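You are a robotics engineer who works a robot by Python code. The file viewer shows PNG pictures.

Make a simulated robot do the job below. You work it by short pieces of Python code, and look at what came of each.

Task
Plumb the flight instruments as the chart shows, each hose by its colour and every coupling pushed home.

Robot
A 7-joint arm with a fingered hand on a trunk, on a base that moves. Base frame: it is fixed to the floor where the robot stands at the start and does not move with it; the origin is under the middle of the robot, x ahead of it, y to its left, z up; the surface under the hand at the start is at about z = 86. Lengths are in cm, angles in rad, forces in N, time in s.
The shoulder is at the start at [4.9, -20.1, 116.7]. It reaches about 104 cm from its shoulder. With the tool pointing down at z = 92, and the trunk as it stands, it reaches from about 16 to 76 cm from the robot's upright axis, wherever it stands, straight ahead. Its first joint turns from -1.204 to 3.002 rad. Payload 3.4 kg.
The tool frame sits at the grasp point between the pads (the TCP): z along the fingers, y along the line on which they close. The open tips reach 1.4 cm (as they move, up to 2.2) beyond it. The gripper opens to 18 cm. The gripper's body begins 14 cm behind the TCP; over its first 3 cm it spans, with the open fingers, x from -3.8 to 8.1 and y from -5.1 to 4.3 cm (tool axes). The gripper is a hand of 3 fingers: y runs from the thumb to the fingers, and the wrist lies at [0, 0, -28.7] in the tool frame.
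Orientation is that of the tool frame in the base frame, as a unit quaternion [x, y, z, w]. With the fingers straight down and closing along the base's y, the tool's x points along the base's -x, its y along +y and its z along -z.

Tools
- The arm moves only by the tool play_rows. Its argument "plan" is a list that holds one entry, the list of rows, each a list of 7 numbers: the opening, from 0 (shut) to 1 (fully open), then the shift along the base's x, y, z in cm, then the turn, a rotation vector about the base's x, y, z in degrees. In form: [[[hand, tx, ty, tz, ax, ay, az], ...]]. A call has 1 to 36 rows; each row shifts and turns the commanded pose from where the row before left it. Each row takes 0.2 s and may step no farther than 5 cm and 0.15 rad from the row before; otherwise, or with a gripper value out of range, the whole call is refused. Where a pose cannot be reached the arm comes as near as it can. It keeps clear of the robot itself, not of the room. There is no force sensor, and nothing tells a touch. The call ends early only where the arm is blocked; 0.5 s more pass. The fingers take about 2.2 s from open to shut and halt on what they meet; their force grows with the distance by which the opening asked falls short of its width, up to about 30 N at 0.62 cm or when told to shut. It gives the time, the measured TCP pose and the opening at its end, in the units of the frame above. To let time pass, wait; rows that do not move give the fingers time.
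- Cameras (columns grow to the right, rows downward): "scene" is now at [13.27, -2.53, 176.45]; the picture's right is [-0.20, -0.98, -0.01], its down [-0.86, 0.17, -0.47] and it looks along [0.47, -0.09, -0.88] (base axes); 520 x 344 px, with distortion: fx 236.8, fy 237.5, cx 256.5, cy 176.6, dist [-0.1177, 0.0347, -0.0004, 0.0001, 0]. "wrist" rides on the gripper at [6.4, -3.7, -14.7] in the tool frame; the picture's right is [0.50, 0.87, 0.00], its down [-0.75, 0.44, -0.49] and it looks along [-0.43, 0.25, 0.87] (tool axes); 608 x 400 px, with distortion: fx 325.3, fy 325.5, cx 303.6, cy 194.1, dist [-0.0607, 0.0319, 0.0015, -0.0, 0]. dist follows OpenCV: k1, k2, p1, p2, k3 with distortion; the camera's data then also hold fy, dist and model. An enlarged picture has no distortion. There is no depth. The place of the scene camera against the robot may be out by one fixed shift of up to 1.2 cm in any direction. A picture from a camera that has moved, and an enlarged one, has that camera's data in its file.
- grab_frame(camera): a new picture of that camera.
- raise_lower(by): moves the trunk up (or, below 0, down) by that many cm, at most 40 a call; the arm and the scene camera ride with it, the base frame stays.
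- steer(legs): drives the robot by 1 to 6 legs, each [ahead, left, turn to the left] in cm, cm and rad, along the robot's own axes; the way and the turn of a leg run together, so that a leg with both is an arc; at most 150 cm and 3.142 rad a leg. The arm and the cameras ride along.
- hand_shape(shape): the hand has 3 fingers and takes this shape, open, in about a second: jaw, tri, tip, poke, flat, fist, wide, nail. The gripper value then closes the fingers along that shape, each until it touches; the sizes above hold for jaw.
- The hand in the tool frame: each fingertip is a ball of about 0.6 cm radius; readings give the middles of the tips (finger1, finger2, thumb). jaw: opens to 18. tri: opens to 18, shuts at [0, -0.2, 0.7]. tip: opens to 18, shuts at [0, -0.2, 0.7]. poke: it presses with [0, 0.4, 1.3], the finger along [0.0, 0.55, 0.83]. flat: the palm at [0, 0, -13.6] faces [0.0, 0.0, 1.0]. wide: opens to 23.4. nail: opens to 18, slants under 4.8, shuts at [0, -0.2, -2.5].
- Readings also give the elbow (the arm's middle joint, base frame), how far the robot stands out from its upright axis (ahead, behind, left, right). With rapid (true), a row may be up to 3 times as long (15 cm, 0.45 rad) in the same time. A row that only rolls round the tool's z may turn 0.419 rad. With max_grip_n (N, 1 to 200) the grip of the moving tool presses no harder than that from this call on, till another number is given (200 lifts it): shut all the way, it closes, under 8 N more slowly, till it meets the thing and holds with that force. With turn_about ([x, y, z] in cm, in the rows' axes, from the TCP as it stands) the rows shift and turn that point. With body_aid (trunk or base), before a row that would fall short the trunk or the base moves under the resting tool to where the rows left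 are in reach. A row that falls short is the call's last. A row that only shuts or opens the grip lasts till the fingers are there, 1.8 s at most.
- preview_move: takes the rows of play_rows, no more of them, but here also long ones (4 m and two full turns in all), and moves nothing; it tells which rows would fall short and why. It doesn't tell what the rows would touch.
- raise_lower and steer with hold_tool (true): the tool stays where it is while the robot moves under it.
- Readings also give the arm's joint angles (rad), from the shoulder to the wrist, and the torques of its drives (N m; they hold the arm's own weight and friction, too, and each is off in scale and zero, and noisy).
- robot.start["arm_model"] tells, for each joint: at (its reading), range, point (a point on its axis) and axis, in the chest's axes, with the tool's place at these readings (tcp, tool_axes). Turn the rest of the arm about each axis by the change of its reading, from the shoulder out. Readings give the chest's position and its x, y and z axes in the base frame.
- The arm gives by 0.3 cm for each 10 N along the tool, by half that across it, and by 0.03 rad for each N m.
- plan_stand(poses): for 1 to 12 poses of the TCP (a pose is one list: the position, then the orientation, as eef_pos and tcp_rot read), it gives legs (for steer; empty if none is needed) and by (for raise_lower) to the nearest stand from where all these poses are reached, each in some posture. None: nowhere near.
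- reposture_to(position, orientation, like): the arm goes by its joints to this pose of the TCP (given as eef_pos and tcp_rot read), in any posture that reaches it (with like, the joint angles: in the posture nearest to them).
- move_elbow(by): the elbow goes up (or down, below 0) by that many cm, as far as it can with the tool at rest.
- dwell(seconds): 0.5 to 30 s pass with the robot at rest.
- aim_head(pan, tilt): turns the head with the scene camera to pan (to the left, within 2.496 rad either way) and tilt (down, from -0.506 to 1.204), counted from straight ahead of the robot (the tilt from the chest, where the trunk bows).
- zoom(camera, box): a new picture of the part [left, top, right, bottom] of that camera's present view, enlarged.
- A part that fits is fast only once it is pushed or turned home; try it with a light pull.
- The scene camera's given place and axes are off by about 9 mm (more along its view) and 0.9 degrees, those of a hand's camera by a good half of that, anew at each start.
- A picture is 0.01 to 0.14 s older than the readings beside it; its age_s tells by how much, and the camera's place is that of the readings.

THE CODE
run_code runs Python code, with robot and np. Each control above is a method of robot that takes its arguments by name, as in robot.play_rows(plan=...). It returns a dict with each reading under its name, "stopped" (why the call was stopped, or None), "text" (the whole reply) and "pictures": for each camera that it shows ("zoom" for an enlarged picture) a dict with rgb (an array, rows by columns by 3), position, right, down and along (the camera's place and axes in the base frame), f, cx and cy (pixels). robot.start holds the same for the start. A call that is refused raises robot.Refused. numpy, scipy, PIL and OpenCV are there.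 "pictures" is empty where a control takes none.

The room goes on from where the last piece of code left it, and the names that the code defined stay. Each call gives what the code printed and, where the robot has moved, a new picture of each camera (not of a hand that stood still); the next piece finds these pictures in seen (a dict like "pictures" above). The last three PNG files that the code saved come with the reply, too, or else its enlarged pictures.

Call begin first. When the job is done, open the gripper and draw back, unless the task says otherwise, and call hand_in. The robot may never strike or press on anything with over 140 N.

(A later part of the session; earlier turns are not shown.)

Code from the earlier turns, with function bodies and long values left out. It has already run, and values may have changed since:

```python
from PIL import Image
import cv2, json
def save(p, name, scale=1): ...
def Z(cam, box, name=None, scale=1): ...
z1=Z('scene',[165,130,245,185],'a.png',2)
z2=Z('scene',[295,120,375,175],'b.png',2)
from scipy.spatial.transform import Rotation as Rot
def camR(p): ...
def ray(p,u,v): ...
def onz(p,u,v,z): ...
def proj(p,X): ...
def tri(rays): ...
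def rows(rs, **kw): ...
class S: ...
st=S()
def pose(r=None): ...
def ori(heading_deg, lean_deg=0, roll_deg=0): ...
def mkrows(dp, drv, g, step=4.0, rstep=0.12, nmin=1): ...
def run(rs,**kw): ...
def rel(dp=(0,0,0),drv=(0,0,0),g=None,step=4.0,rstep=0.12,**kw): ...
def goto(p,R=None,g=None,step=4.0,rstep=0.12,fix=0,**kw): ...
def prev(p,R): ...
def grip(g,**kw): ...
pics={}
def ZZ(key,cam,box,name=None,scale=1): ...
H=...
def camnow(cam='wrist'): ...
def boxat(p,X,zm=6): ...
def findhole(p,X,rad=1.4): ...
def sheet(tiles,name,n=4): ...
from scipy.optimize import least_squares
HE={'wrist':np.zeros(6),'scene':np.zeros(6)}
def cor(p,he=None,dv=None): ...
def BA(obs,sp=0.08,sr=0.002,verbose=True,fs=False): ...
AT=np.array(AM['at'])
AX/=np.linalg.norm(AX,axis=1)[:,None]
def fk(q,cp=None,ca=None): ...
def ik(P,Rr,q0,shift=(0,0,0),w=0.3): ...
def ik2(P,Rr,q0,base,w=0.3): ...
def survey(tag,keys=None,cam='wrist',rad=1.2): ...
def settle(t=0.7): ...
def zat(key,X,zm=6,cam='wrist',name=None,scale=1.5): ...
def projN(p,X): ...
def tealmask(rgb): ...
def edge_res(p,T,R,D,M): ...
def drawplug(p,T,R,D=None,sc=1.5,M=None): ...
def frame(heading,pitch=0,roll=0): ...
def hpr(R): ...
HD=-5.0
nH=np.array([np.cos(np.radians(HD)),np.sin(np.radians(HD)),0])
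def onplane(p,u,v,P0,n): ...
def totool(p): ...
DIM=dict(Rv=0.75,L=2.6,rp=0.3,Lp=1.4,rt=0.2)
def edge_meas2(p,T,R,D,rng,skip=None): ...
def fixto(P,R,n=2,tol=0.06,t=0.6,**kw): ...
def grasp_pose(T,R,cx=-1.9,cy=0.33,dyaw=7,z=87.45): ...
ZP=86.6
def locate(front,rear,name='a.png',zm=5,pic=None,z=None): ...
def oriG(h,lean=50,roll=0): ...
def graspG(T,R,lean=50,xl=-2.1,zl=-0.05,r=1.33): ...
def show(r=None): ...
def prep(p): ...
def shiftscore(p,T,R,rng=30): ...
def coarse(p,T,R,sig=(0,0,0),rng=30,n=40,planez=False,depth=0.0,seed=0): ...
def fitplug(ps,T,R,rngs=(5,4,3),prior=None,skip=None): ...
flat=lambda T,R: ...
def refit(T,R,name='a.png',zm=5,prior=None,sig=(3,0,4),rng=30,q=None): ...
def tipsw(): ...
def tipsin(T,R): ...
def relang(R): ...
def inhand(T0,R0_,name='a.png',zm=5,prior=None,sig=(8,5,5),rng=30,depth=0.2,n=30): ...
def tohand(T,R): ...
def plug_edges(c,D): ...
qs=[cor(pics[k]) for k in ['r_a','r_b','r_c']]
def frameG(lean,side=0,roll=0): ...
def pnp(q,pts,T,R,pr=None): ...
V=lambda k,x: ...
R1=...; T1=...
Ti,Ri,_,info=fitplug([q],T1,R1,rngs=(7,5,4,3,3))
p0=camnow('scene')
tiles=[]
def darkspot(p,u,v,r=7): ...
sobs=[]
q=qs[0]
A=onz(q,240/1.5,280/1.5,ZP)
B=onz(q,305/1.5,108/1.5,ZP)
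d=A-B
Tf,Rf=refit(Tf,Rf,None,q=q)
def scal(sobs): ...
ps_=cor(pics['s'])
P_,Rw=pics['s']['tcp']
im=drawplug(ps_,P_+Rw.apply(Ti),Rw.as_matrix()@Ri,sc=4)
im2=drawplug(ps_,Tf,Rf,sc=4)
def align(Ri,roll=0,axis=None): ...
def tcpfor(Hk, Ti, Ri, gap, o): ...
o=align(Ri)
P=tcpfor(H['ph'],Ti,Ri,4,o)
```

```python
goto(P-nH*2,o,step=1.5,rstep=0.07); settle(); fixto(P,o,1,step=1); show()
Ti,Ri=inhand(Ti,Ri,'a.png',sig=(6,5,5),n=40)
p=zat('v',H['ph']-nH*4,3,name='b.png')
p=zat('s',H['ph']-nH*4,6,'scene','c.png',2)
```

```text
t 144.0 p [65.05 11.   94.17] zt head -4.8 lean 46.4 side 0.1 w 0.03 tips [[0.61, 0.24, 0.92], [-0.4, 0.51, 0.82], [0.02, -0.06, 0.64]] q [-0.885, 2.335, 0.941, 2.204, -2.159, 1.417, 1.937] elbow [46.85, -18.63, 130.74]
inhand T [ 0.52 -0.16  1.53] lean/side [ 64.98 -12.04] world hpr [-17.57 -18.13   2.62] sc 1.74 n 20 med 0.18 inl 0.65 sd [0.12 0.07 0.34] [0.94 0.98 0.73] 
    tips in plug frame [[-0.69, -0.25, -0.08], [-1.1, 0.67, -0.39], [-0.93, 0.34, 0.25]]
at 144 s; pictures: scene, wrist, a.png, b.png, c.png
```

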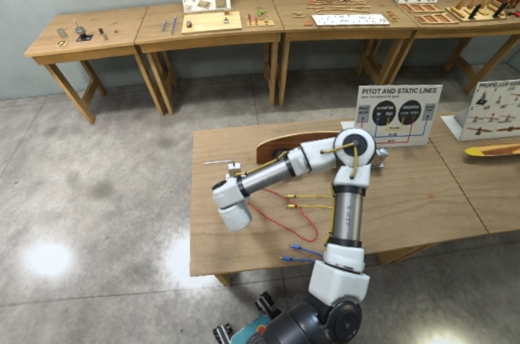

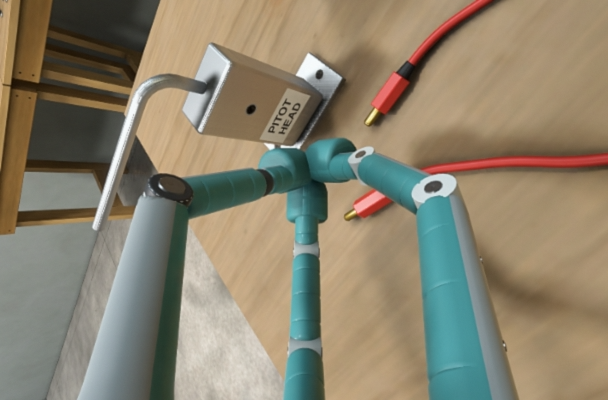

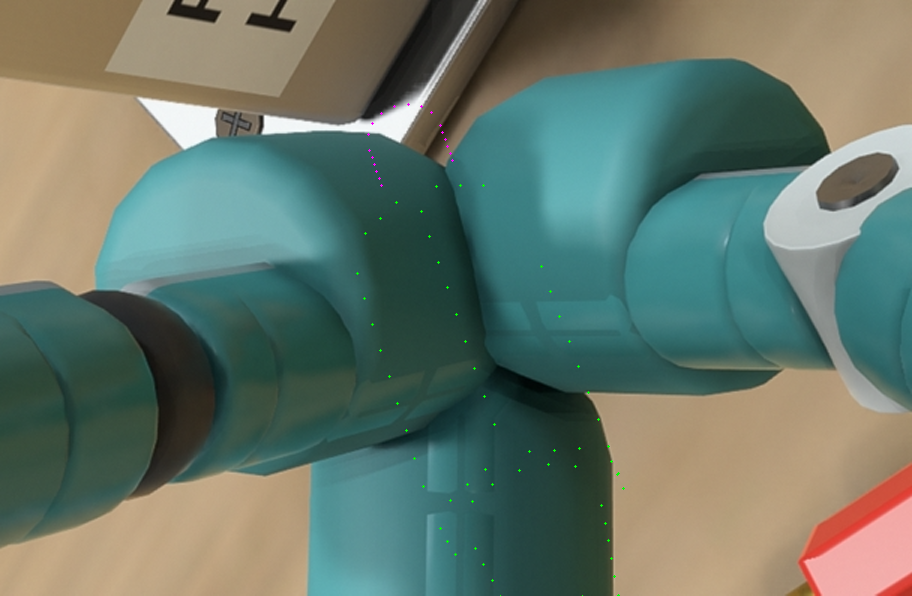

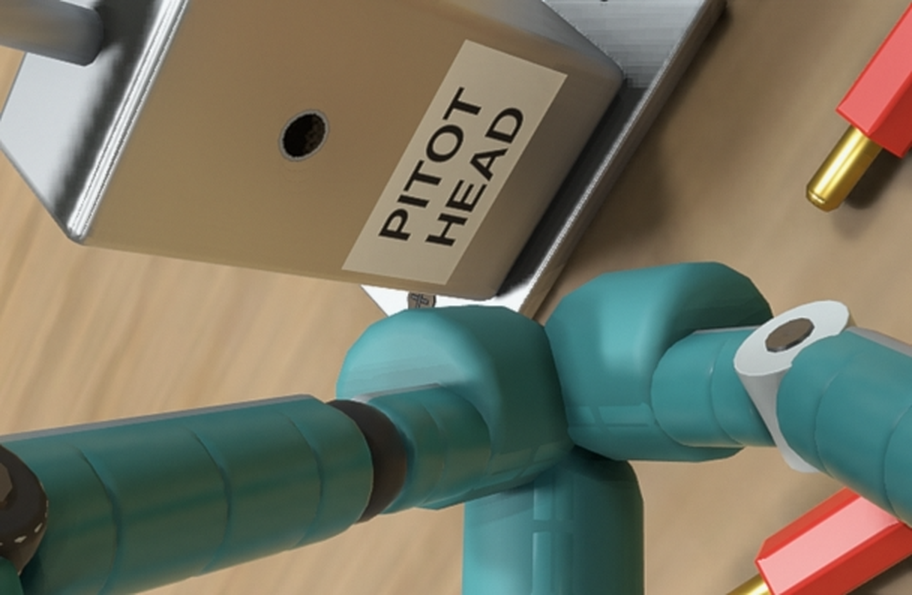

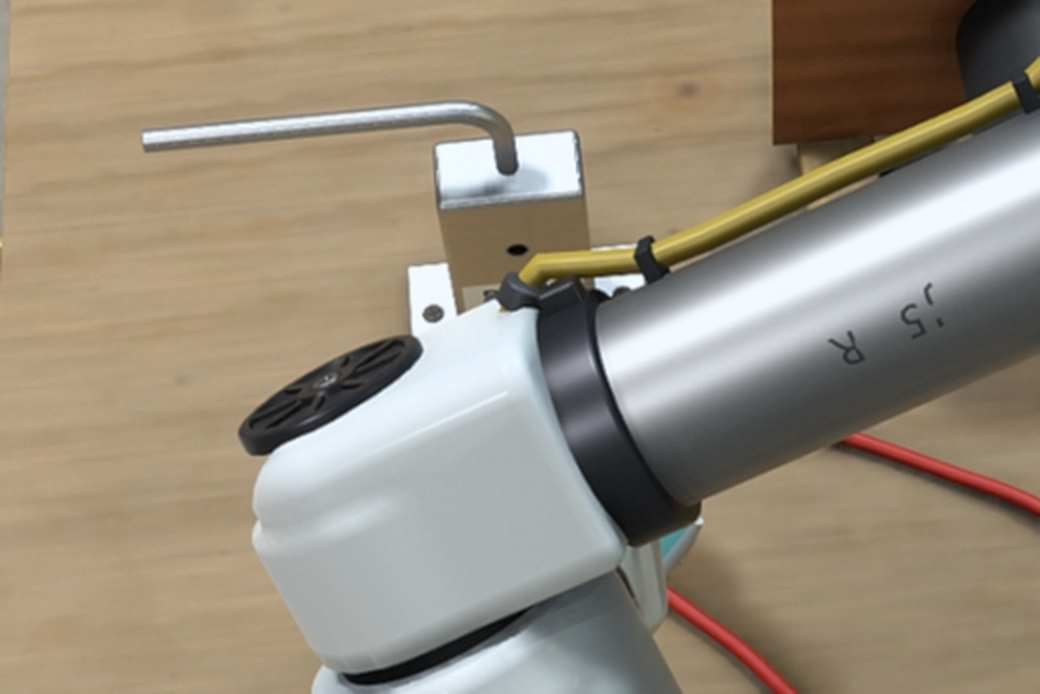

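```python
grip(0.5,max_grip_n=20)
goto([58,5,102],oriG(40,45)); goto([54,-2,104],oriG(95,35)); settle(); show()
p=zat('s',[52,-8,86],2.6,'scene','a.png',2)
```

```text
t 150.1 p [ 53.93  -2.04 103.84] zt head 95.1 lean 35.3 side 0.1 w 8.98 tips [[4.48, 2.64, 0.73], [-4.43, 2.51, 0.69], [-0.05, -5.17, 0.69]] q [-0.428, 1.459, 0.812, 1.871, -1.066, 1.531, -0.958] elbow [30.01, -39.55, 114.02]
at 150 s; pictures: scene, wrist, a.png
```

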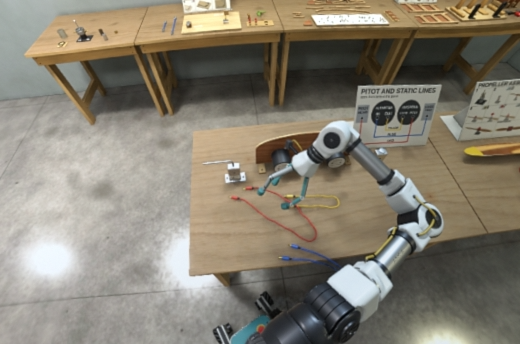

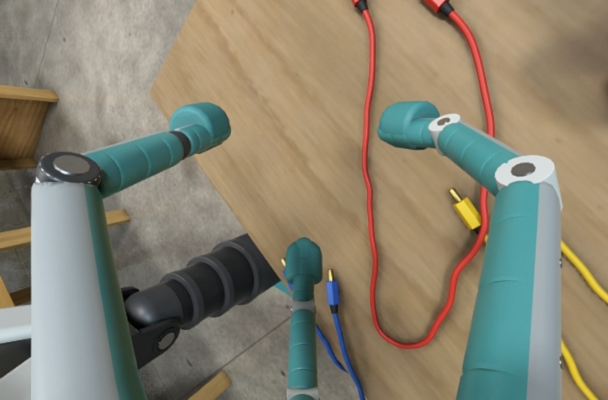

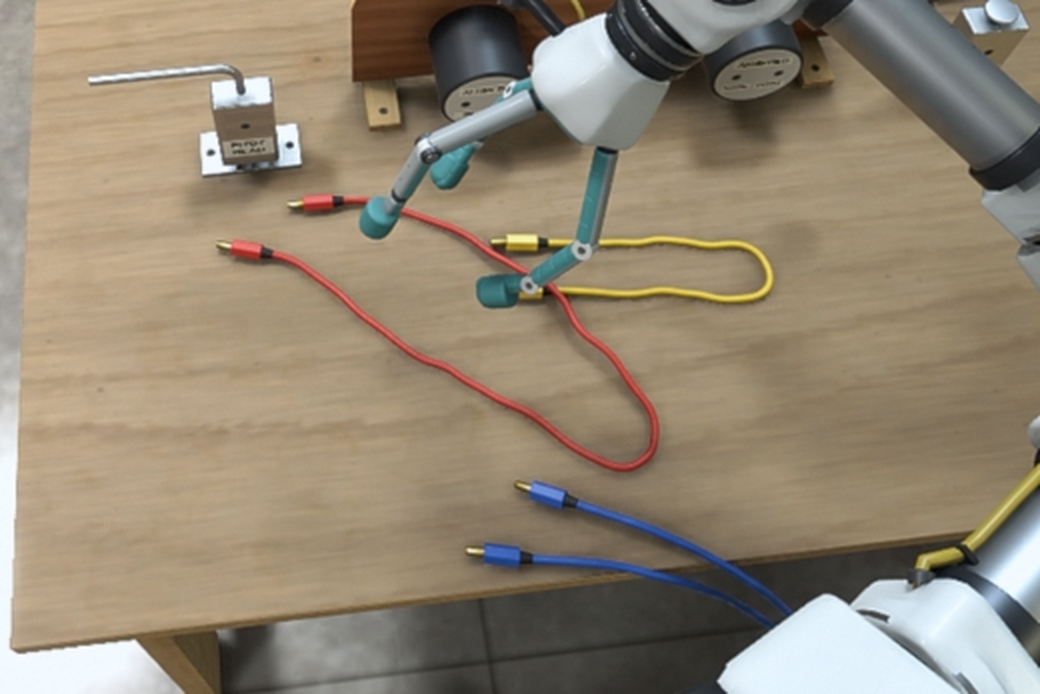

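```python
p=cor(pics['s'])
A=onz(p,232/2,247/2,ZP); B=onz(p,263/2,252/2,ZP); d=A-B; Rg=frame(np.degrees(np.arctan2(d[1],d[0]))); Tg=(A+B)/2+Rg[:,0]*1.3; print(Tg,hpr(Rg))
P,o=graspG(Tg,Rg); print(prev(P+[0,0,6],o))
grip(0.3); goto(P+[0,0,7],o); settle(); fixto(P+[0,0,1.8],o,0,step=2); show()
Tg,Rg=refit(Tg,Rg,'a.png',4,sig=(6,0,6),rng=45)
```

```text
[64.34 12.94 86.6 ] [68.08 -0.    0.  ]
every row is in reach
fingertips at the last pose, as now bent (base frame): [[67.3, 8.2, 91.1], [59.1, 11.6, 91.2], [65.0, 14.6, 97.1]]
t 156.2 p [63.48 10.92 89.41] zt head 68.2 lean 49.7 side 0.1 w 5.38 tips [[2.93, 1.65, 0.76], [-2.95, 1.6, 0.67], [0.01, -3.28, 0.73]] q [-0.73, 1.7, 0.422, 1.962, -1.007, 0.391, -0.806] elbow [34.89, -36.36, 118.88]
plug [64.73 13.23 86.62] [66.45  0.82 -2.9 ] sc 4.91 86 med 0.26 inl 0.88 sd [0.   0.02 0.02] [0.19 0.2  0.09]
at 156 s; pictures: scene, wrist, a.png
```

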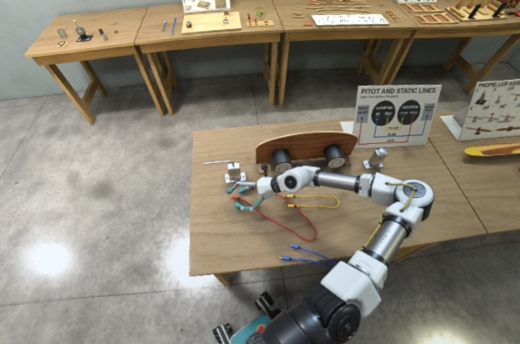

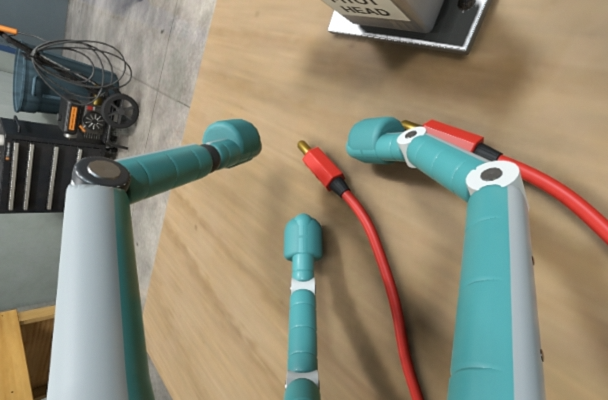

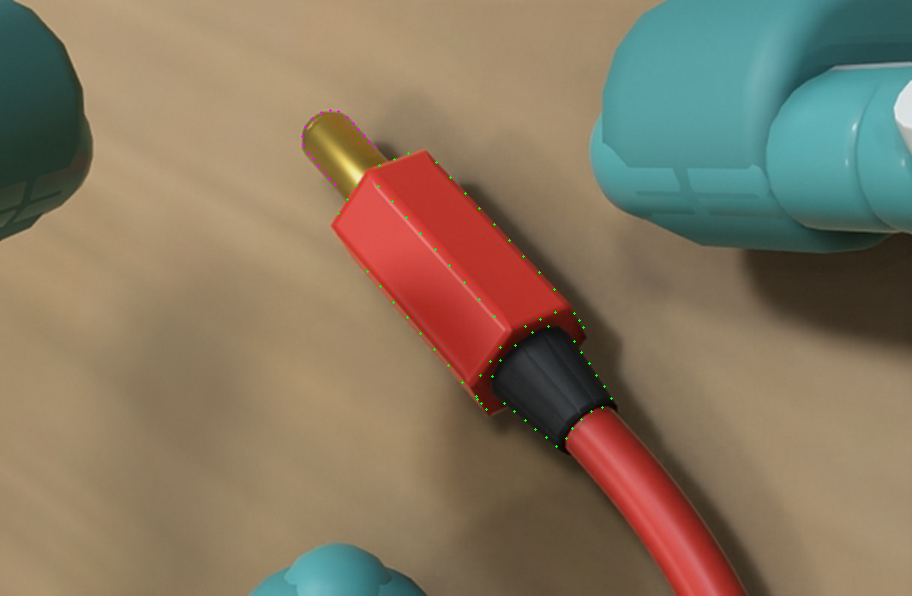

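```python
def jac():
    q=np.array(st.last['joint angles']); cp=np.array(st.last['chest position']); ca=np.array(st.last['chest axes']).T
    p,R,pts=fk(q); Rm=np.eye(3); J=[]
    for i in range(7):
        a=ca@Rm@AX[i]; J.append(np.cross(a,p-pts[i])/100); Rm=Rm@Rot.from_rotvec(AX[i]*(q[i]-AT[i])).as_matrix()
    return np.array(J)
SG=np.array([0.6,0.6,0.6,0.4,0.12,0.1,0.1])
def tau(): return np.array(st.last['joint torques'])
def force(t0):
    J=jac(); return np.linalg.lstsq(J/SG[:,None],-(tau()-t0)/SG,rcond=None)[0]
def gW(w): return w/18.0
def approachG(T,R,lean=50,xl=-2.1,w0=2.85):
    r0=(w0+1.2)/2; th=np.radians(lean)
    P,o=graspG(T,R,lean,xl-0.5*(r0-1.1)*np.cos(th),0.0,r0)
    if abs(st.last['grip_width']-w0)>0.3: grip(gW(w0))
    fixto(P+[0,0,1.2],o,1,step=1.5); fixto(P+[0,0,0.45],o,2,step=0.5)
    t0=tau(); print('above',tipsin(T,R))
    dz=P[2]-pose()[0][2]
    rel([0,0,dz-0.3],step=0.3); settle(); print('down',pose()[0],tipsin(T,R),force(t0))
    return t0
t0=approachG(Tg,Rg)
wprev=2.85
for w in [2.2,1.7,1.3,0.9]:
    rel([0,0,-0.25*(wprev-w)*np.sin(np.radians(50))],g=gW(w)); rel(); settle(); wprev=w
    print(w,st.last['grip_width'],pose()[0],st.last['fingertips'],tipsin(Tg,Rg),force(t0))
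Ti,Ri=inhand(*tohand(Tg,Rg),'a.png',sig=(6,4,4))
```

```text
above [[-2.44, -1.7, 0.48], [-2.43, 1.76, 0.65], [-0.47, -0.13, 2.71]]
down [63.78 11.05 87.87] [[-2.46, -1.76, 0.12], [-2.35, 1.65, 0.3], [-0.53, -0.09, 2.21]] [-2.03 -1.66  9.68]
2.2 2.16 [64.01 11.13 87.8 ] [[1.42, 0.87, 0.67], [-1.55, 0.75, 0.72], [0.04, -1.86, 0.78]] [[-2.25, -1.61, 0.04], [-2.14, 1.35, 0.24], [-0.39, -0.33, 2.1]] [-0.81 -0.34 11.34]
1.7 1.54 [63.72 11.07 87.69] [[1.28, 0.6, 0.71], [-1.35, 0.59, 0.72], [-0.05, -1.48, 0.65]] [[-2.22, -1.23, 0.12], [-2.21, 1.4, 0.26], [-0.91, 0.02, 1.8]] [-1.79 -1.1   9.7 ]
1.3 1.26 [63.83 11.16 87.52] [[1.27, 0.39, 0.7], [-1.21, 0.39, 0.71], [0.08, -1.33, 0.71]] [[-1.97, -1.28, 0.11], [-1.96, 1.19, 0.23], [-0.84, -0.16, 1.47]] [-0.28 -1.71  9.21]
0.9 1.18 [63.84 11.23 87.46] [[0.87, -0.01, 0.57], [-0.87, 0.01, 0.53], [0.0, -0.75, 0.53]] [[-1.74, -0.88, 0.46], [-1.78, 0.86, 0.56], [-1.29, -0.04, 1.09]] [0.57 2.31 7.96]
inhand T [ 0.19 -0.84  2.04] lean/side [50.02 -0.91] world hpr [ 65.7    0.1  -10.23] sc 3.00 n 35 med 0.31 inl 0.91 sd [0.01 0.01 0.04] [0.21 0.32 0.35] 
    tips in plug frame [[-1.65, -0.75, 0.18], [-1.72, 0.96, 0.5], [-1.22, 0.0, 0.92]]
at 175 s; pictures: scene, wrist, a.png
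```

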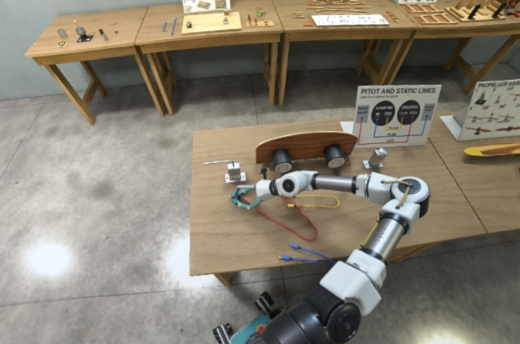

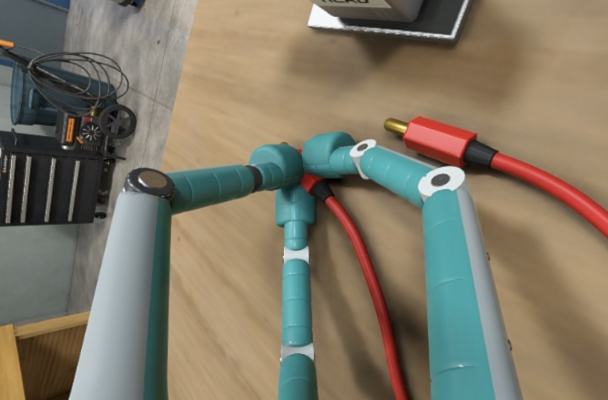

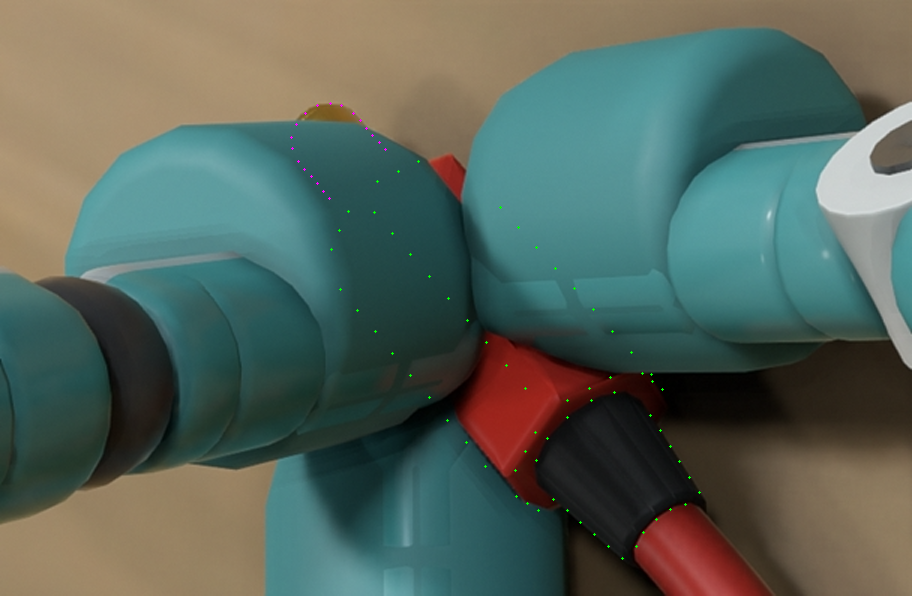

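```python
def tipsrep(tag=''):
    t=np.array(st.last['fingertips']); print(tag,'w',st.last['grip_width'],'z',pose()[0][2],'tips',t.tolist(),'sep %.2f thumb-line %.2f'%(t[0,0]-t[1,0],(t[0,1]+t[1,1])/2-t[2,1]),'F',force(t0))
rel([0,0,0.15],g=gW(2.2)); rel(); settle(); tipsrep('open')
rel([0,0,-0.1],g=gW(1.7),max_grip_n=4); rel(); settle(); tipsrep('1.7')
rel([0,0,-0.1],g=gW(1.2)); rel(); settle(); tipsrep('1.2')
Ti,Ri=inhand(*tohand(Tg,Rg),'a.png',sig=(6,4,4))
rel([0,0,0.6],step=0.2); settle(); tipsrep('up0.6')
rel([0,0,1.2],step=0.3); settle(); tipsrep('up1.8')
Ti,Ri=inhand(Ti,Ri,'b.png',sig=(6,4,4))
```

```text
open w 2.13 z 87.58 tips [[1.37, 0.59, 0.6], [-1.36, 0.67, 0.68], [0.01, -1.75, 0.71]] sep 2.73 thumb-line 2.38 F [0.4  1.47 8.52]
1.7 w 1.94 z 87.2 tips [[1.28, 0.29, 0.64], [-1.23, 0.29, 0.57], [0.02, -1.19, 0.63]] sep 2.51 thumb-line 1.48 F [-1.36 -2.64  6.4 ]
1.2 w 1.98 z 87.18 tips [[1.1, 0.33, 0.51], [-1.23, 0.29, 0.57], [0.02, -1.19, 0.63]] sep 2.33 thumb-line 1.50 F [-1.71 -2.95  7.56]
inhand T [ 0.08 -1.04  2.05] lean/side [49.99  0.04] world hpr [66.5  -0.21 -0.3 ] sc 3.08 n 41 med 0.22 inl 0.98 sd [0.01 0.01 0.03] [0.28 0.17 0.18] 
    tips in plug frame [[-2.06, -1.02, -0.07], [-1.99, 1.31, -0.06], [-0.99, 0.06, 1.02]]
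up0.6 w 1.86 z 87.64 tips [[1.18, 0.45, 0.66], [-1.27, 0.49, 0.66], [-0.01, -1.11, 0.48]] sep 2.45 thumb-line 1.58 F [-0.58 -1.04  0.46]
up1.8 w 1.86 z 88.7 tips [[1.18, 0.45, 0.66], [-1.27, 0.49, 0.66], [-0.01, -1.11, 0.48]] sep 2.45 thumb-line 1.58 F [-0.98 -2.42  1.05]
inhand T [ 0.2  -0.77  2.24] lean/side [48.05 -0.38] world hpr [66.22  1.72 -1.37] sc 3.17 n 43 med 0.25 inl 0.95 sd [0.01 0.01 0.03] [0.3  0.17 0.18] 
    tips in plug frame [[-1.98, -1.0, 0.12], [-2.02, 1.45, 0.15], [-1.08, 0.16, 1.43]]
at 187 s; pictures: scene, wrist, a.png, b.png
```

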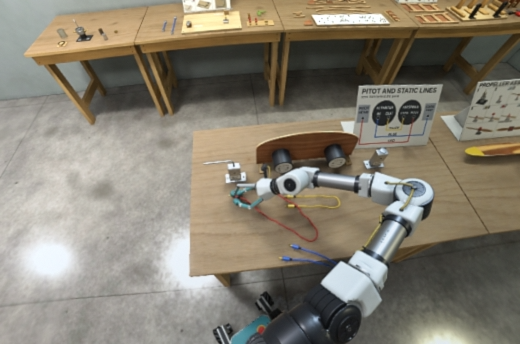

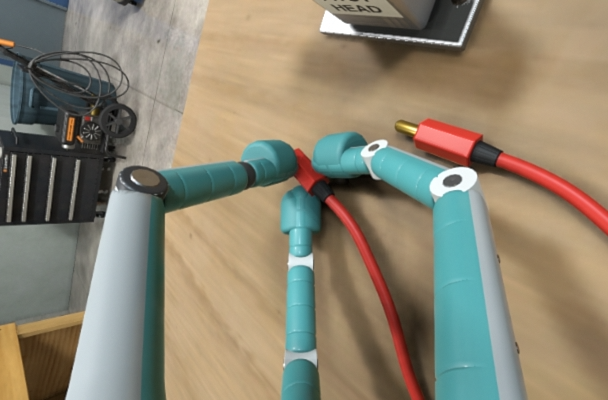

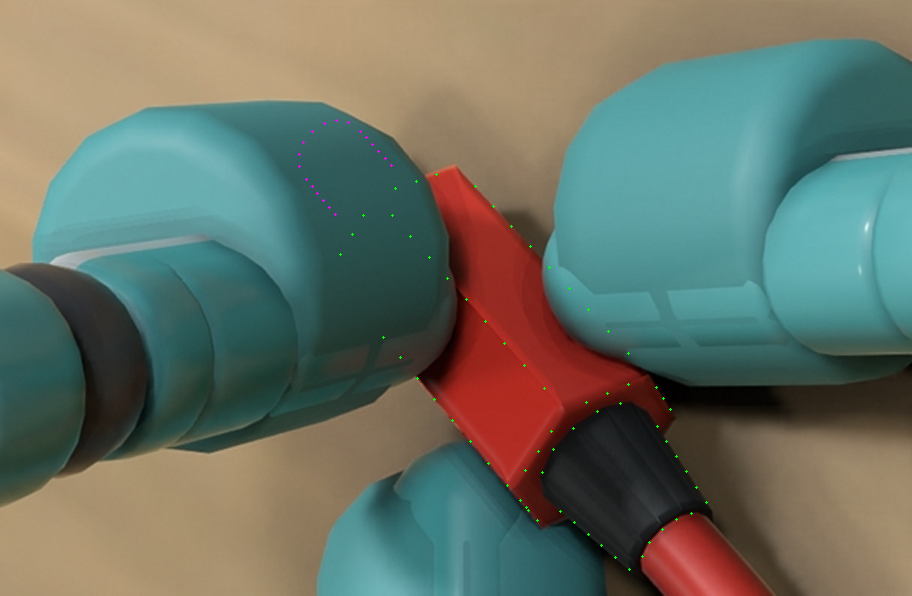

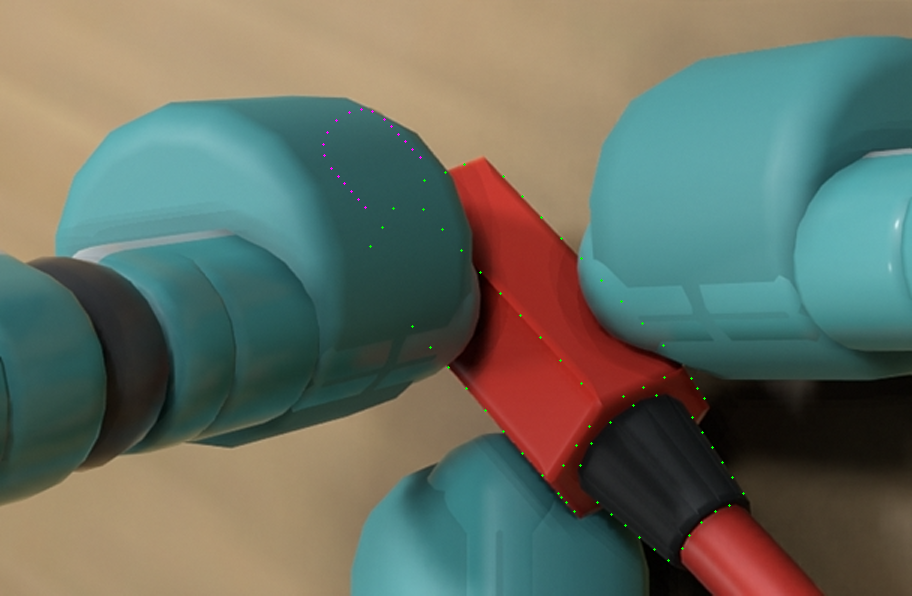

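```python
for F in [4,6,8]:
    grip(0.0,max_grip_n=F); rel(); settle(3.0); tipsrep(f'F{F}')
    Ti,Ri=inhand(Ti,Ri,{4:'a',6:'b',8:'c'}[F]+'.png',sig=(4,3,4),n=20)
```

```text
F4 w 1.83 z 88.7 tips [[1.18, 0.45, 0.66], [-1.27, 0.49, 0.66], [-0.01, -1.11, 0.48]] sep 2.45 thumb-line 1.58 F [-0.85 -1.88  0.77]
inhand T [ 0.19 -0.76  2.3 ] lean/side [47.72 -0.91] world hpr [65.69  2.05 -2.4 ] sc 3.16 n 43 med 0.28 inl 0.91 sd [0.01 0.01 0.03] [0.3  0.27 0.21] 
    tips in plug frame [[-2.02, -1.03, 0.17], [-2.08, 1.41, 0.24], [-1.12, 0.11, 1.49]]
F6 w 1.72 z 88.7 tips [[1.02, 0.42, 0.65], [-1.27, 0.42, 0.62], [-0.01, -0.74, 0.51]] sep 2.29 thumb-line 1.16 F [-0.88 -2.05  0.87]
inhand T [ 0.15 -0.7   2.4 ] lean/side [49.87 -0.91] world hpr [65.7  -0.1  -5.47] sc 2.82 n 36 med 0.43 inl 0.81 sd [0.02 0.02 0.05] [0.43 0.34 0.28] 
    tips in plug frame [[-2.04, -0.93, 0.18], [-2.1, 1.35, 0.42], [-1.42, 0.01, 1.26]]
F8 w 0.0 z 88.7 tips [[0.52, 0.25, 0.66], [-0.46, 0.27, 0.78], [0.01, -0.38, 0.7]] sep 0.98 thumb-line 0.64 F [-0.71 -1.97  0.97]
inhand T [-0.95 -0.48  1.05] lean/side [58.09 22.23] world hpr [89.05 -7.69 -1.17] sc 1.70 n 5 med 0.22 inl 0.80 sd [0.21 0.3  0.44] [5.76 3.9  6.27] 
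    tips in plug frame [[-1.22, -1.05, -0.49], [-0.76, -0.18, -0.51], [-0.68, -0.76, 0.04]]
at 210 s; pictures: scene, wrist, a.png, b.png, c.png
```

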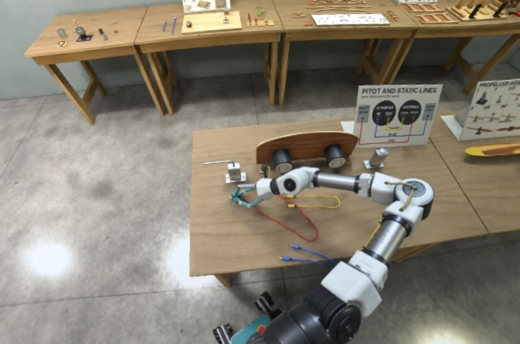

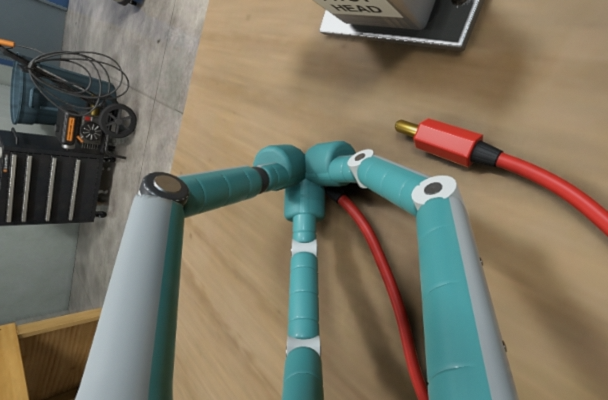

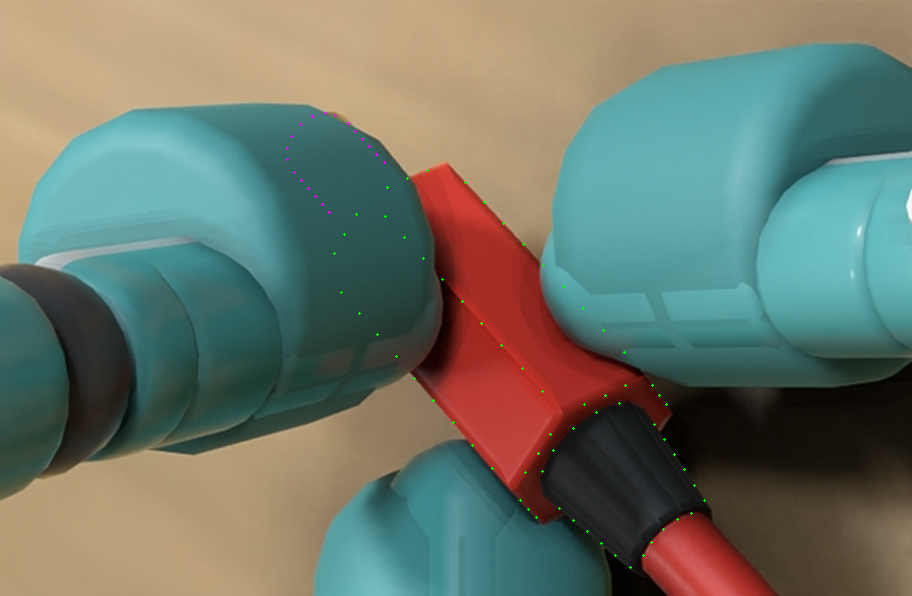

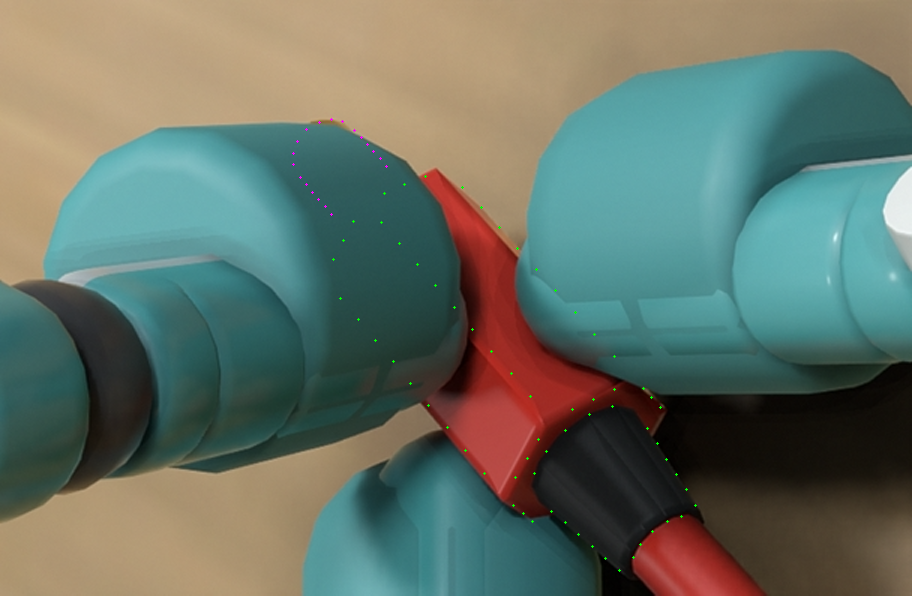

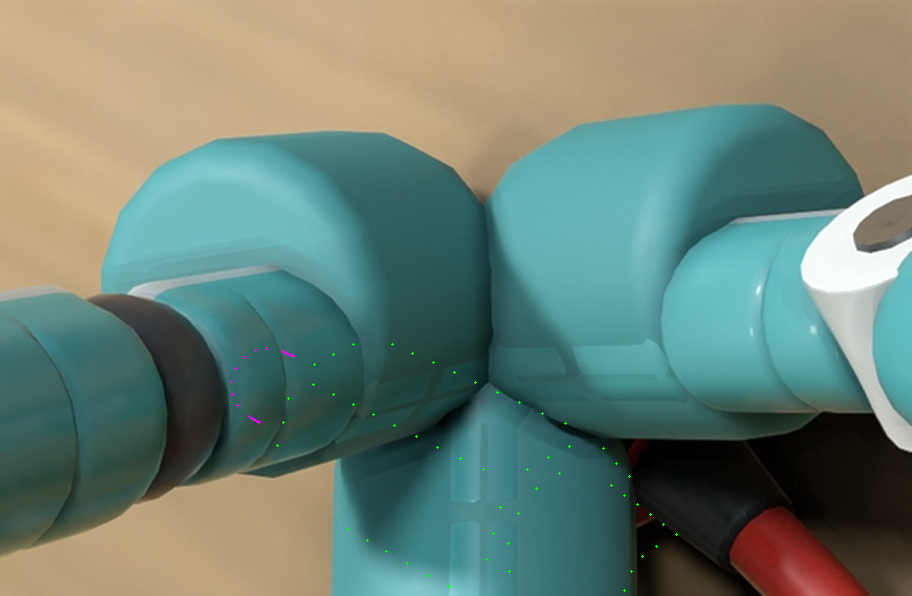

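```python
grip(0.2,max_grip_n=8); rel([0,0,5],step=2); 
P,o=grasp_pose(Tg,Rg); print(prev(P+[0,0,6],o))
goto(P+[0,0,6],o); settle(); fixto(P+[0,0,2.0],o,1,step=2); show()
Tg,Rg=refit(Tg,Rg,'a.png',4,sig=(6,0,8),rng=45)
```

```text
every row is in reach
fingertips at the last pose, as now bent (base frame): [[62.0, 9.8, 92.7], [63.2, 13.8, 92.8], [66.0, 10.8, 92.7]]
t 219.7 p [63.46 11.69 89.49] zt head 126.7 lean 0.1 side -0.1 w 3.42 tips [[2.13, 1.19, 0.78], [-2.07, 1.2, 0.62], [-0.01, -2.37, 0.85]] q [-0.794, 2.438, 0.564, 1.63, -1.04, 1.084, 1.222] elbow [46.58, -16.08, 133.81]
plug [64.33 13.16 86.56] [69.07  1.14 -2.99] sc 4.75 98 med 0.23 inl 0.87 sd [0.   0.01 0.02] [0.24 0.21 0.06]
at 220 s; pictures: scene, wrist, a.png
```

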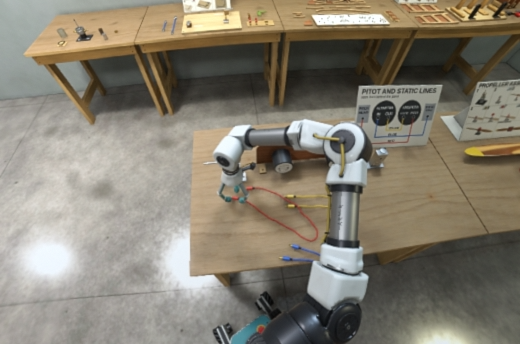

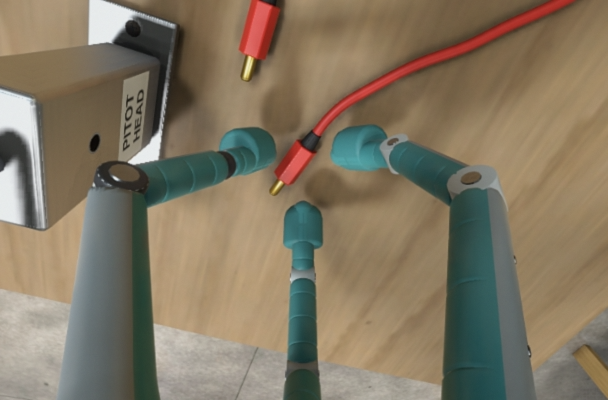

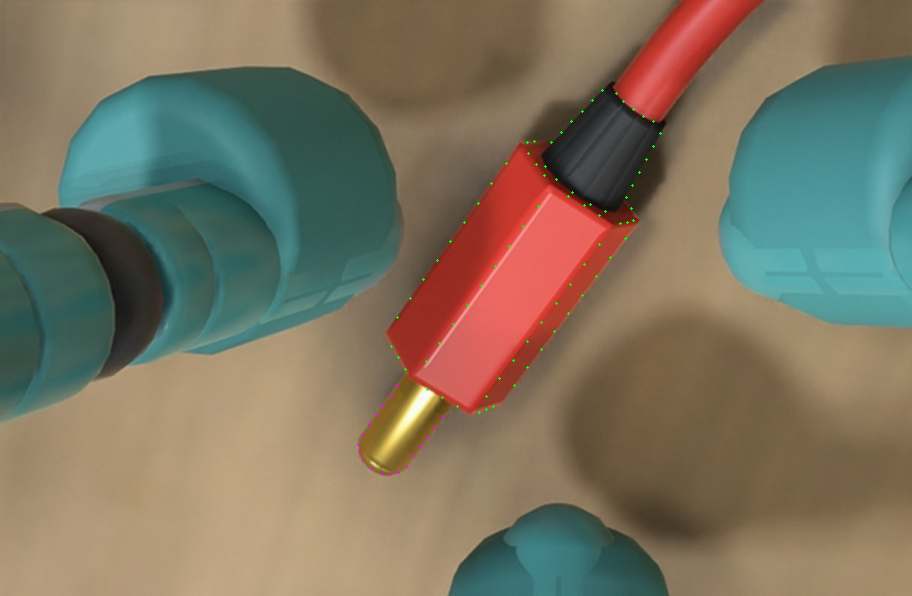

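```python
def graspA(T,R,cx=-1.95,cy=0.15,psi=8,lean=0,w0=2.85,press=0.25):
    h=hpr(R)[0]; F=frame(h); o=ori(h,lean)*Rot.from_euler('z',-psi,degrees=True)
    if abs(st.last['grip_width']-w0)>0.3: grip(gW(w0))
    r0=(w0+1.2)/2; tp=np.array([[0.866*r0,0.5*r0,0.72],[-0.866*r0,0.5*r0,0.72],[0,-r0,0.72]])
    P=np.array([T[0],T[1],0])+F@np.array([cx,cy,0]); P[:2]-=o.apply([0,0,0.65])[:2]; P[2]=86.6-o.apply(tp)[:,2].min()
    fixto(P+[0,0,1.6],o,1,step=1.5); fixto(P+[0,0,0.45],o,2,step=0.5)
    t0=tau(); print('above',tipsin(T,R))
    rel([0,0,P[2]-pose()[0][2]-press],step=0.3); settle(); print('down',pose()[0],tipsin(T,R),force(t0))
    return t0
def relangA(R):
    a=R[:,0]; return np.degrees(np.arctan2(a[2],-a[0])),np.degrees(np.arcsin(-a[1]))
relangG=relang; relang=relangA
t0=graspA(Tg,Rg)
grip(0.0,max_grip_n=6); rel(); settle(1.0); tipsrep('shut')
Ti,Ri=inhand(*tohand(Tg,Rg),'a.png',sig=(6,4,5))
rel([0,0,0.8],step=0.2); rel([0,0,1.2],step=0.4); settle(1.0); tipsrep('up')
Ti,Ri=inhand(Ti,Ri,'b.png',sig=(6,5,4))
settle(5.0); tipsrep('wait')
Ti,Ri=inhand(Ti,Ri,'c.png',sig=(3,3,3),n=15)
```

```text
above [[-3.96, 0.82, 0.63], [-0.31, 1.29, 0.53], [-1.8, -1.83, 0.36]]
down [63.46 11.26 87.51] [[-4.09, 0.94, 0.41], [-0.54, 1.38, 0.39], [-1.85, -1.86, 0.24]] [-1.13 -0.27  9.43]
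shut w 1.97 z 87.37 tips [[0.94, 0.69, 0.53], [-1.03, 0.89, 0.64], [-0.02, -1.48, 0.57]] sep 1.97 thumb-line 2.27 F [ 0.87 -1.39  6.99]
inhand T [-2.11 -0.51  0.79] lean/side [-1.81  7.58] world hpr [69.2   1.5  -2.65] sc 3.98 n 72 med 0.51 inl 0.82 sd [0.02 0.01 0.03] [0.23 0.23 0.07] 
    tips in plug frame [[-3.17, 0.77, 0.39], [-1.25, 1.24, 0.24], [-1.93, -1.25, 0.24]]
up w 1.93 z 89.09 tips [[0.94, 0.69, 0.53], [-1.02, 0.79, 0.55], [0.06, -1.5, 0.73]] sep 1.96 thumb-line 2.24 F [ 0.01 -0.24  0.67]
inhand T [-1.98 -0.74  0.78] lean/side [-1.24  8.86] world hpr [67.91  0.85 -1.61] sc 4.01 n 73 med 0.49 inl 0.81 sd [0.02 0.01 0.03] [0.2  0.22 0.07] 
    tips in plug frame [[-3.1, 0.95, 0.34], [-1.18, 1.36, 0.29], [-1.9, -1.07, 0.07]]
wait w 1.89 z 89.08 tips [[0.94, 0.69, 0.53], [-1.0, 0.82, 0.58], [0.06, -1.5, 0.73]] sep 1.94 thumb-line 2.25 F [-0.06 -0.24  0.62]
inhand T [-2.05 -0.66  1.  ] lean/side [-0.21  7.64] world hpr [69.13 -0.17 -2.06] sc 4.22 n 76 med 0.57 inl 0.83 sd [0.01 0.01 0.03] [0.21 0.21 0.07] 
    tips in plug frame [[-3.14, 0.93, 0.51], [-1.24, 1.32, 0.47], [-1.98, -1.12, 0.24]]
at 239 s; pictures: scene, wrist, a.png, b.png, c.png
```

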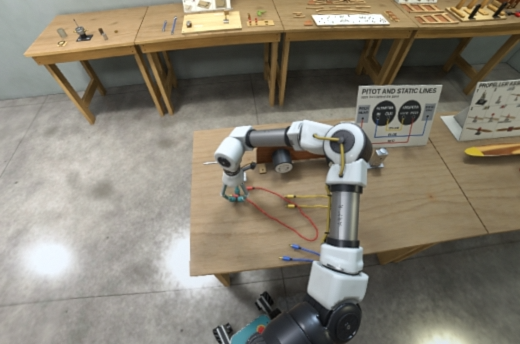

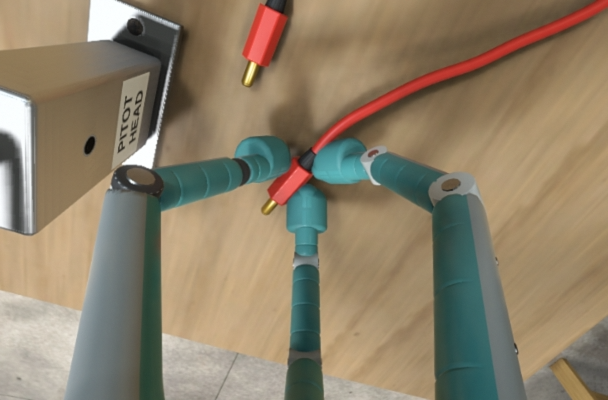

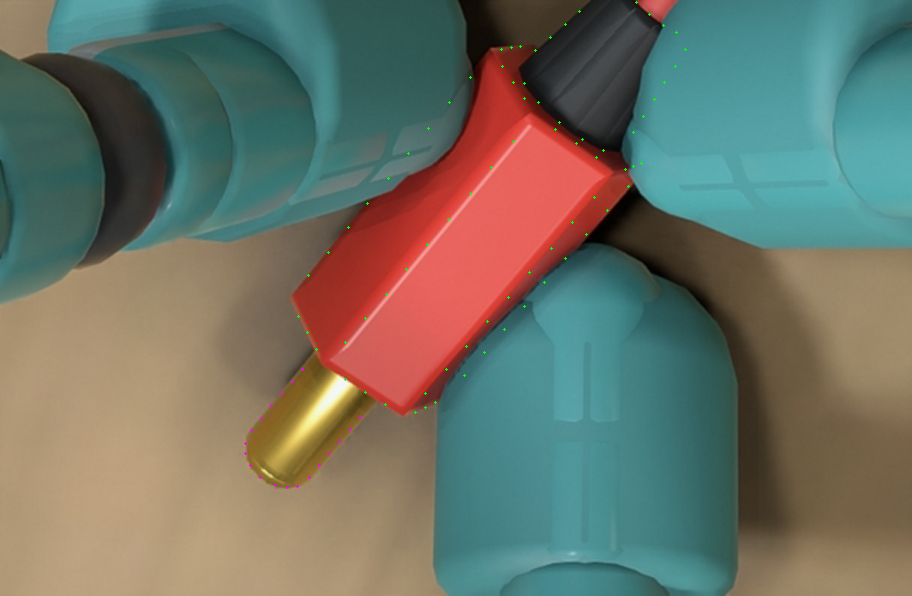

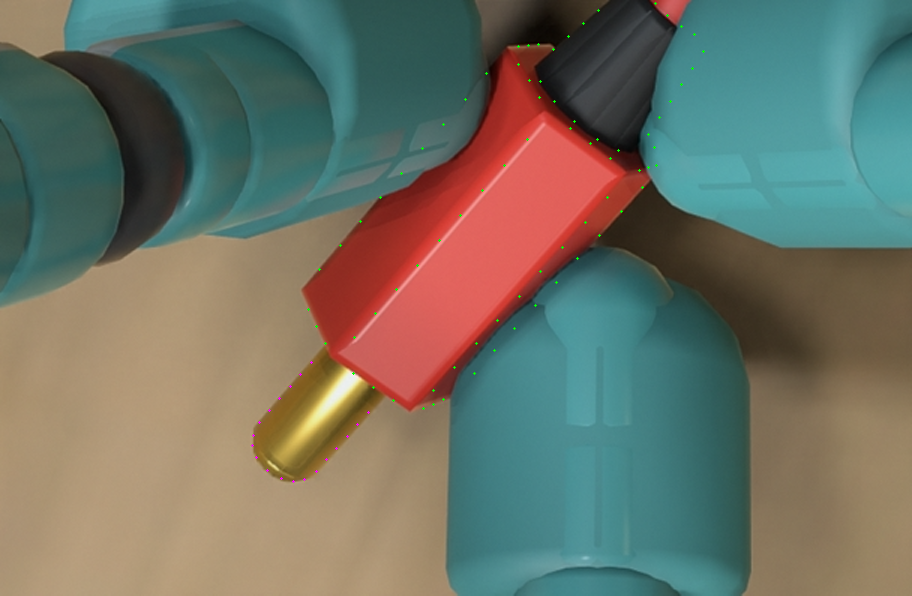

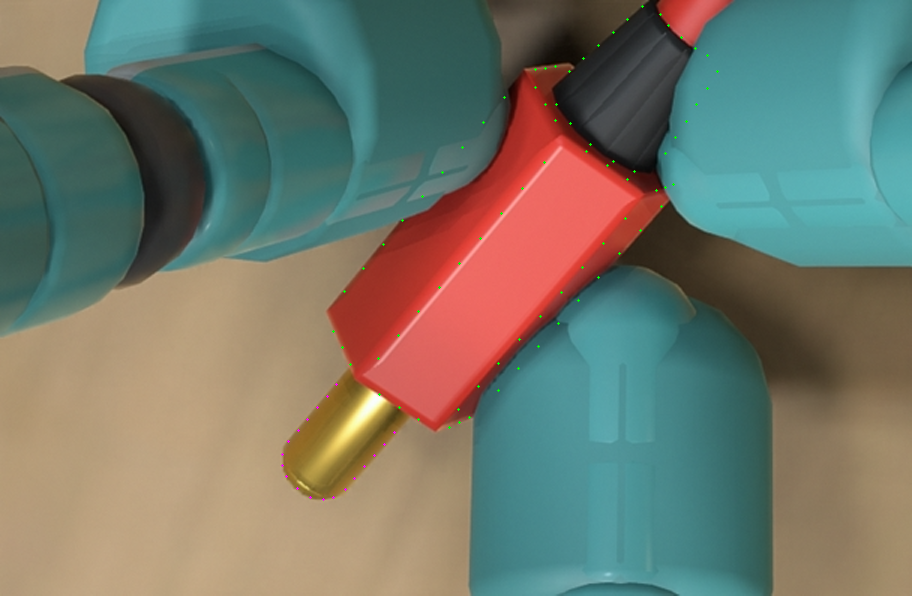

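```python
for P,h in [([64,18,89],77),([64,22,89],77),([63,22,89],40),([62,22,89],10),([63,18,93],3)]:
    print(P,h,prev(P,ori(h)).split('\n')[0])
b=st.last['robot x, y, heading']; qq=np.array(st.last['joint angles'])
for bb in [b,(2,22,0.4),(3,20,0.5),(3,25,0.5)]:
    print(bb)
    for P,h in [([64,23,89],77),([63,23,89],10),([70,10.5,93.7],3)]:
        print('   ',ik2(np.array(P),ori(h),qq,bb))
```

```text
[64, 18, 89] 77 every row is in reach
[64, 22, 89] 77 every row is in reach
[63, 22, 89] 40 every row is in reach
[62, 22, 89] 10 every row is in reach
[63, 18, 93] 3 every row is in reach
[1.66, 12.25, 0.402]
    (array([-1.11,  2.57,  0.99,  1.4 , -1.19,  1.27,  1.3 ]), np.float64(0.04691854223712227), np.float64(4.440892098500626e-16), array([ 50.89,  -8.92, 127.06]))
    (array([-1.09,  2.57,  0.96,  1.43, -1.18,  1.25,  2.49]), np.float64(0.04238731033980317), np.float64(4.440892098500626e-16), array([ 50.69,  -9.05, 127.69]))
    (array([-0.9 ,  2.41,  0.72,  1.36, -1.05,  1.28,  2.28]), np.float64(0.014998870213250144), np.float64(0.1558787655162246), array([ 47.77, -16.14, 131.15]))
(2, 22, 0.4)
    (array([-0.92,  2.41,  0.73,  1.57, -1.13,  1.16,  1.2 ]), np.float64(0.014877485191976847), np.float64(0.15980204001989984), array([ 48.33,  -6.48, 130.5 ]))
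    (array([-0.9 ,  2.41,  0.71,  1.61, -1.13,  1.15,  2.39]), np.float64(0.014644990042178696), np.float64(0.1603519892072649), array([ 48.06,  -6.65, 130.99]))
    (array([-0.73,  2.26,  0.52,  1.44, -1.04,  1.25,  2.15]), np.float64(0.006205992985375947), np.float64(0.30072632664751175), array([ 44.63, -12.74, 132.21]))
(3, 20, 0.5)
    (array([-0.83,  2.33,  0.64,  1.65, -1.14,  1.14,  1.27]), np.float64(0.009500900371746019), np.float64(0.23725765642604113), array([ 50.57,  -7.21, 131.32]))
    (array([-0.81,  2.34,  0.61,  1.69, -1.13,  1.12,  2.45]), np.float64(0.01030273862291492), np.float64(0.2290273901746387), array([ 50.26,  -7.18, 132.03]))
    (array([-0.59,  2.18,  0.38,  1.54, -1.07,  1.23,  2.22]), np.float64(0.003432712661343789), np.float64(0.38674926591188674), array([ 46.4 , -14.33, 132.7 ]))
(3, 25, 0.5)
    (array([-0.73,  2.24,  0.52,  1.71, -1.16,  1.13,  1.2 ]), np.float64(0.00561577054779764), np.float64(0.3265476643937282), array([ 48.73,  -6.14, 131.69]))
    (array([-0.7 ,  2.25,  0.48,  1.74, -1.14,  1.1 ,  2.39]), np.float64(0.006489876805826716), np.float64(0.3139990855122594), array([ 48.37,  -6.06, 132.52]))
    (array([-0.47,  2.11,  0.26,  1.55, -1.09,  1.24,  2.14]), np.float64(0.002048426081747459), np.float64(0.45543639020407545), array([ 44.38, -12.37, 132.39]))
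at 239 s; pictures: scene, wrist
```

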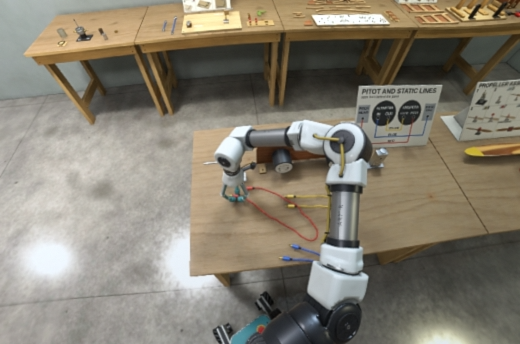

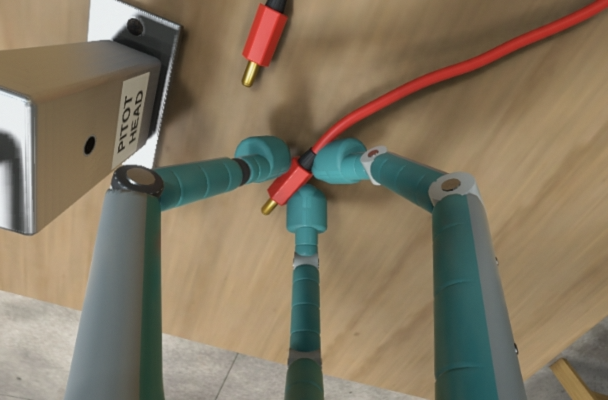

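```python
def mid(name='b.png',X=(50,5,86),zm=2.8): return zat('s',list(X),zm,'scene',name,2)
goto([63,22,88.8],ori(72),step=1.2); settle(); tipsrep('left')
mid('a.png')
goto([63,22,88.8],ori(45),rstep=0.06); settle(); tipsrep('turn')
mid('b.png')
Ti,Ri=inhand(Ti,Ri,'c.png',sig=(5,5,8),n=25,zm=4.3)
```

```text
left w 1.67 z 88.72 tips [[0.94, 0.69, 0.53], [-0.92, 0.79, 0.59], [0.06, -1.5, 0.73]] sep 1.86 thumb-line 2.24 F [-0.64  0.42 -4.13]
turn w 1.61 z 88.83 tips [[0.94, 0.69, 0.53], [-0.92, 0.79, 0.59], [0.06, -1.5, 0.73]] sep 1.86 thumb-line 2.24 F [-0.54  0.39 -4.26]
inhand T [-2.   -0.64  0.93] lean/side [-0.34  5.94] world hpr [38.98  0.37 -2.2 ] sc 3.95 n 71 med 0.42 inl 0.87 sd [0.02 0.01 0.03] [0.24 0.25 0.08] 
    tips in plug frame [[-3.06, 1.0, 0.46], [-1.22, 1.3, 0.4], [-1.96, -1.08, 0.17]]
at 245 s; pictures: scene, wrist, a.png, b.png, c.png
```

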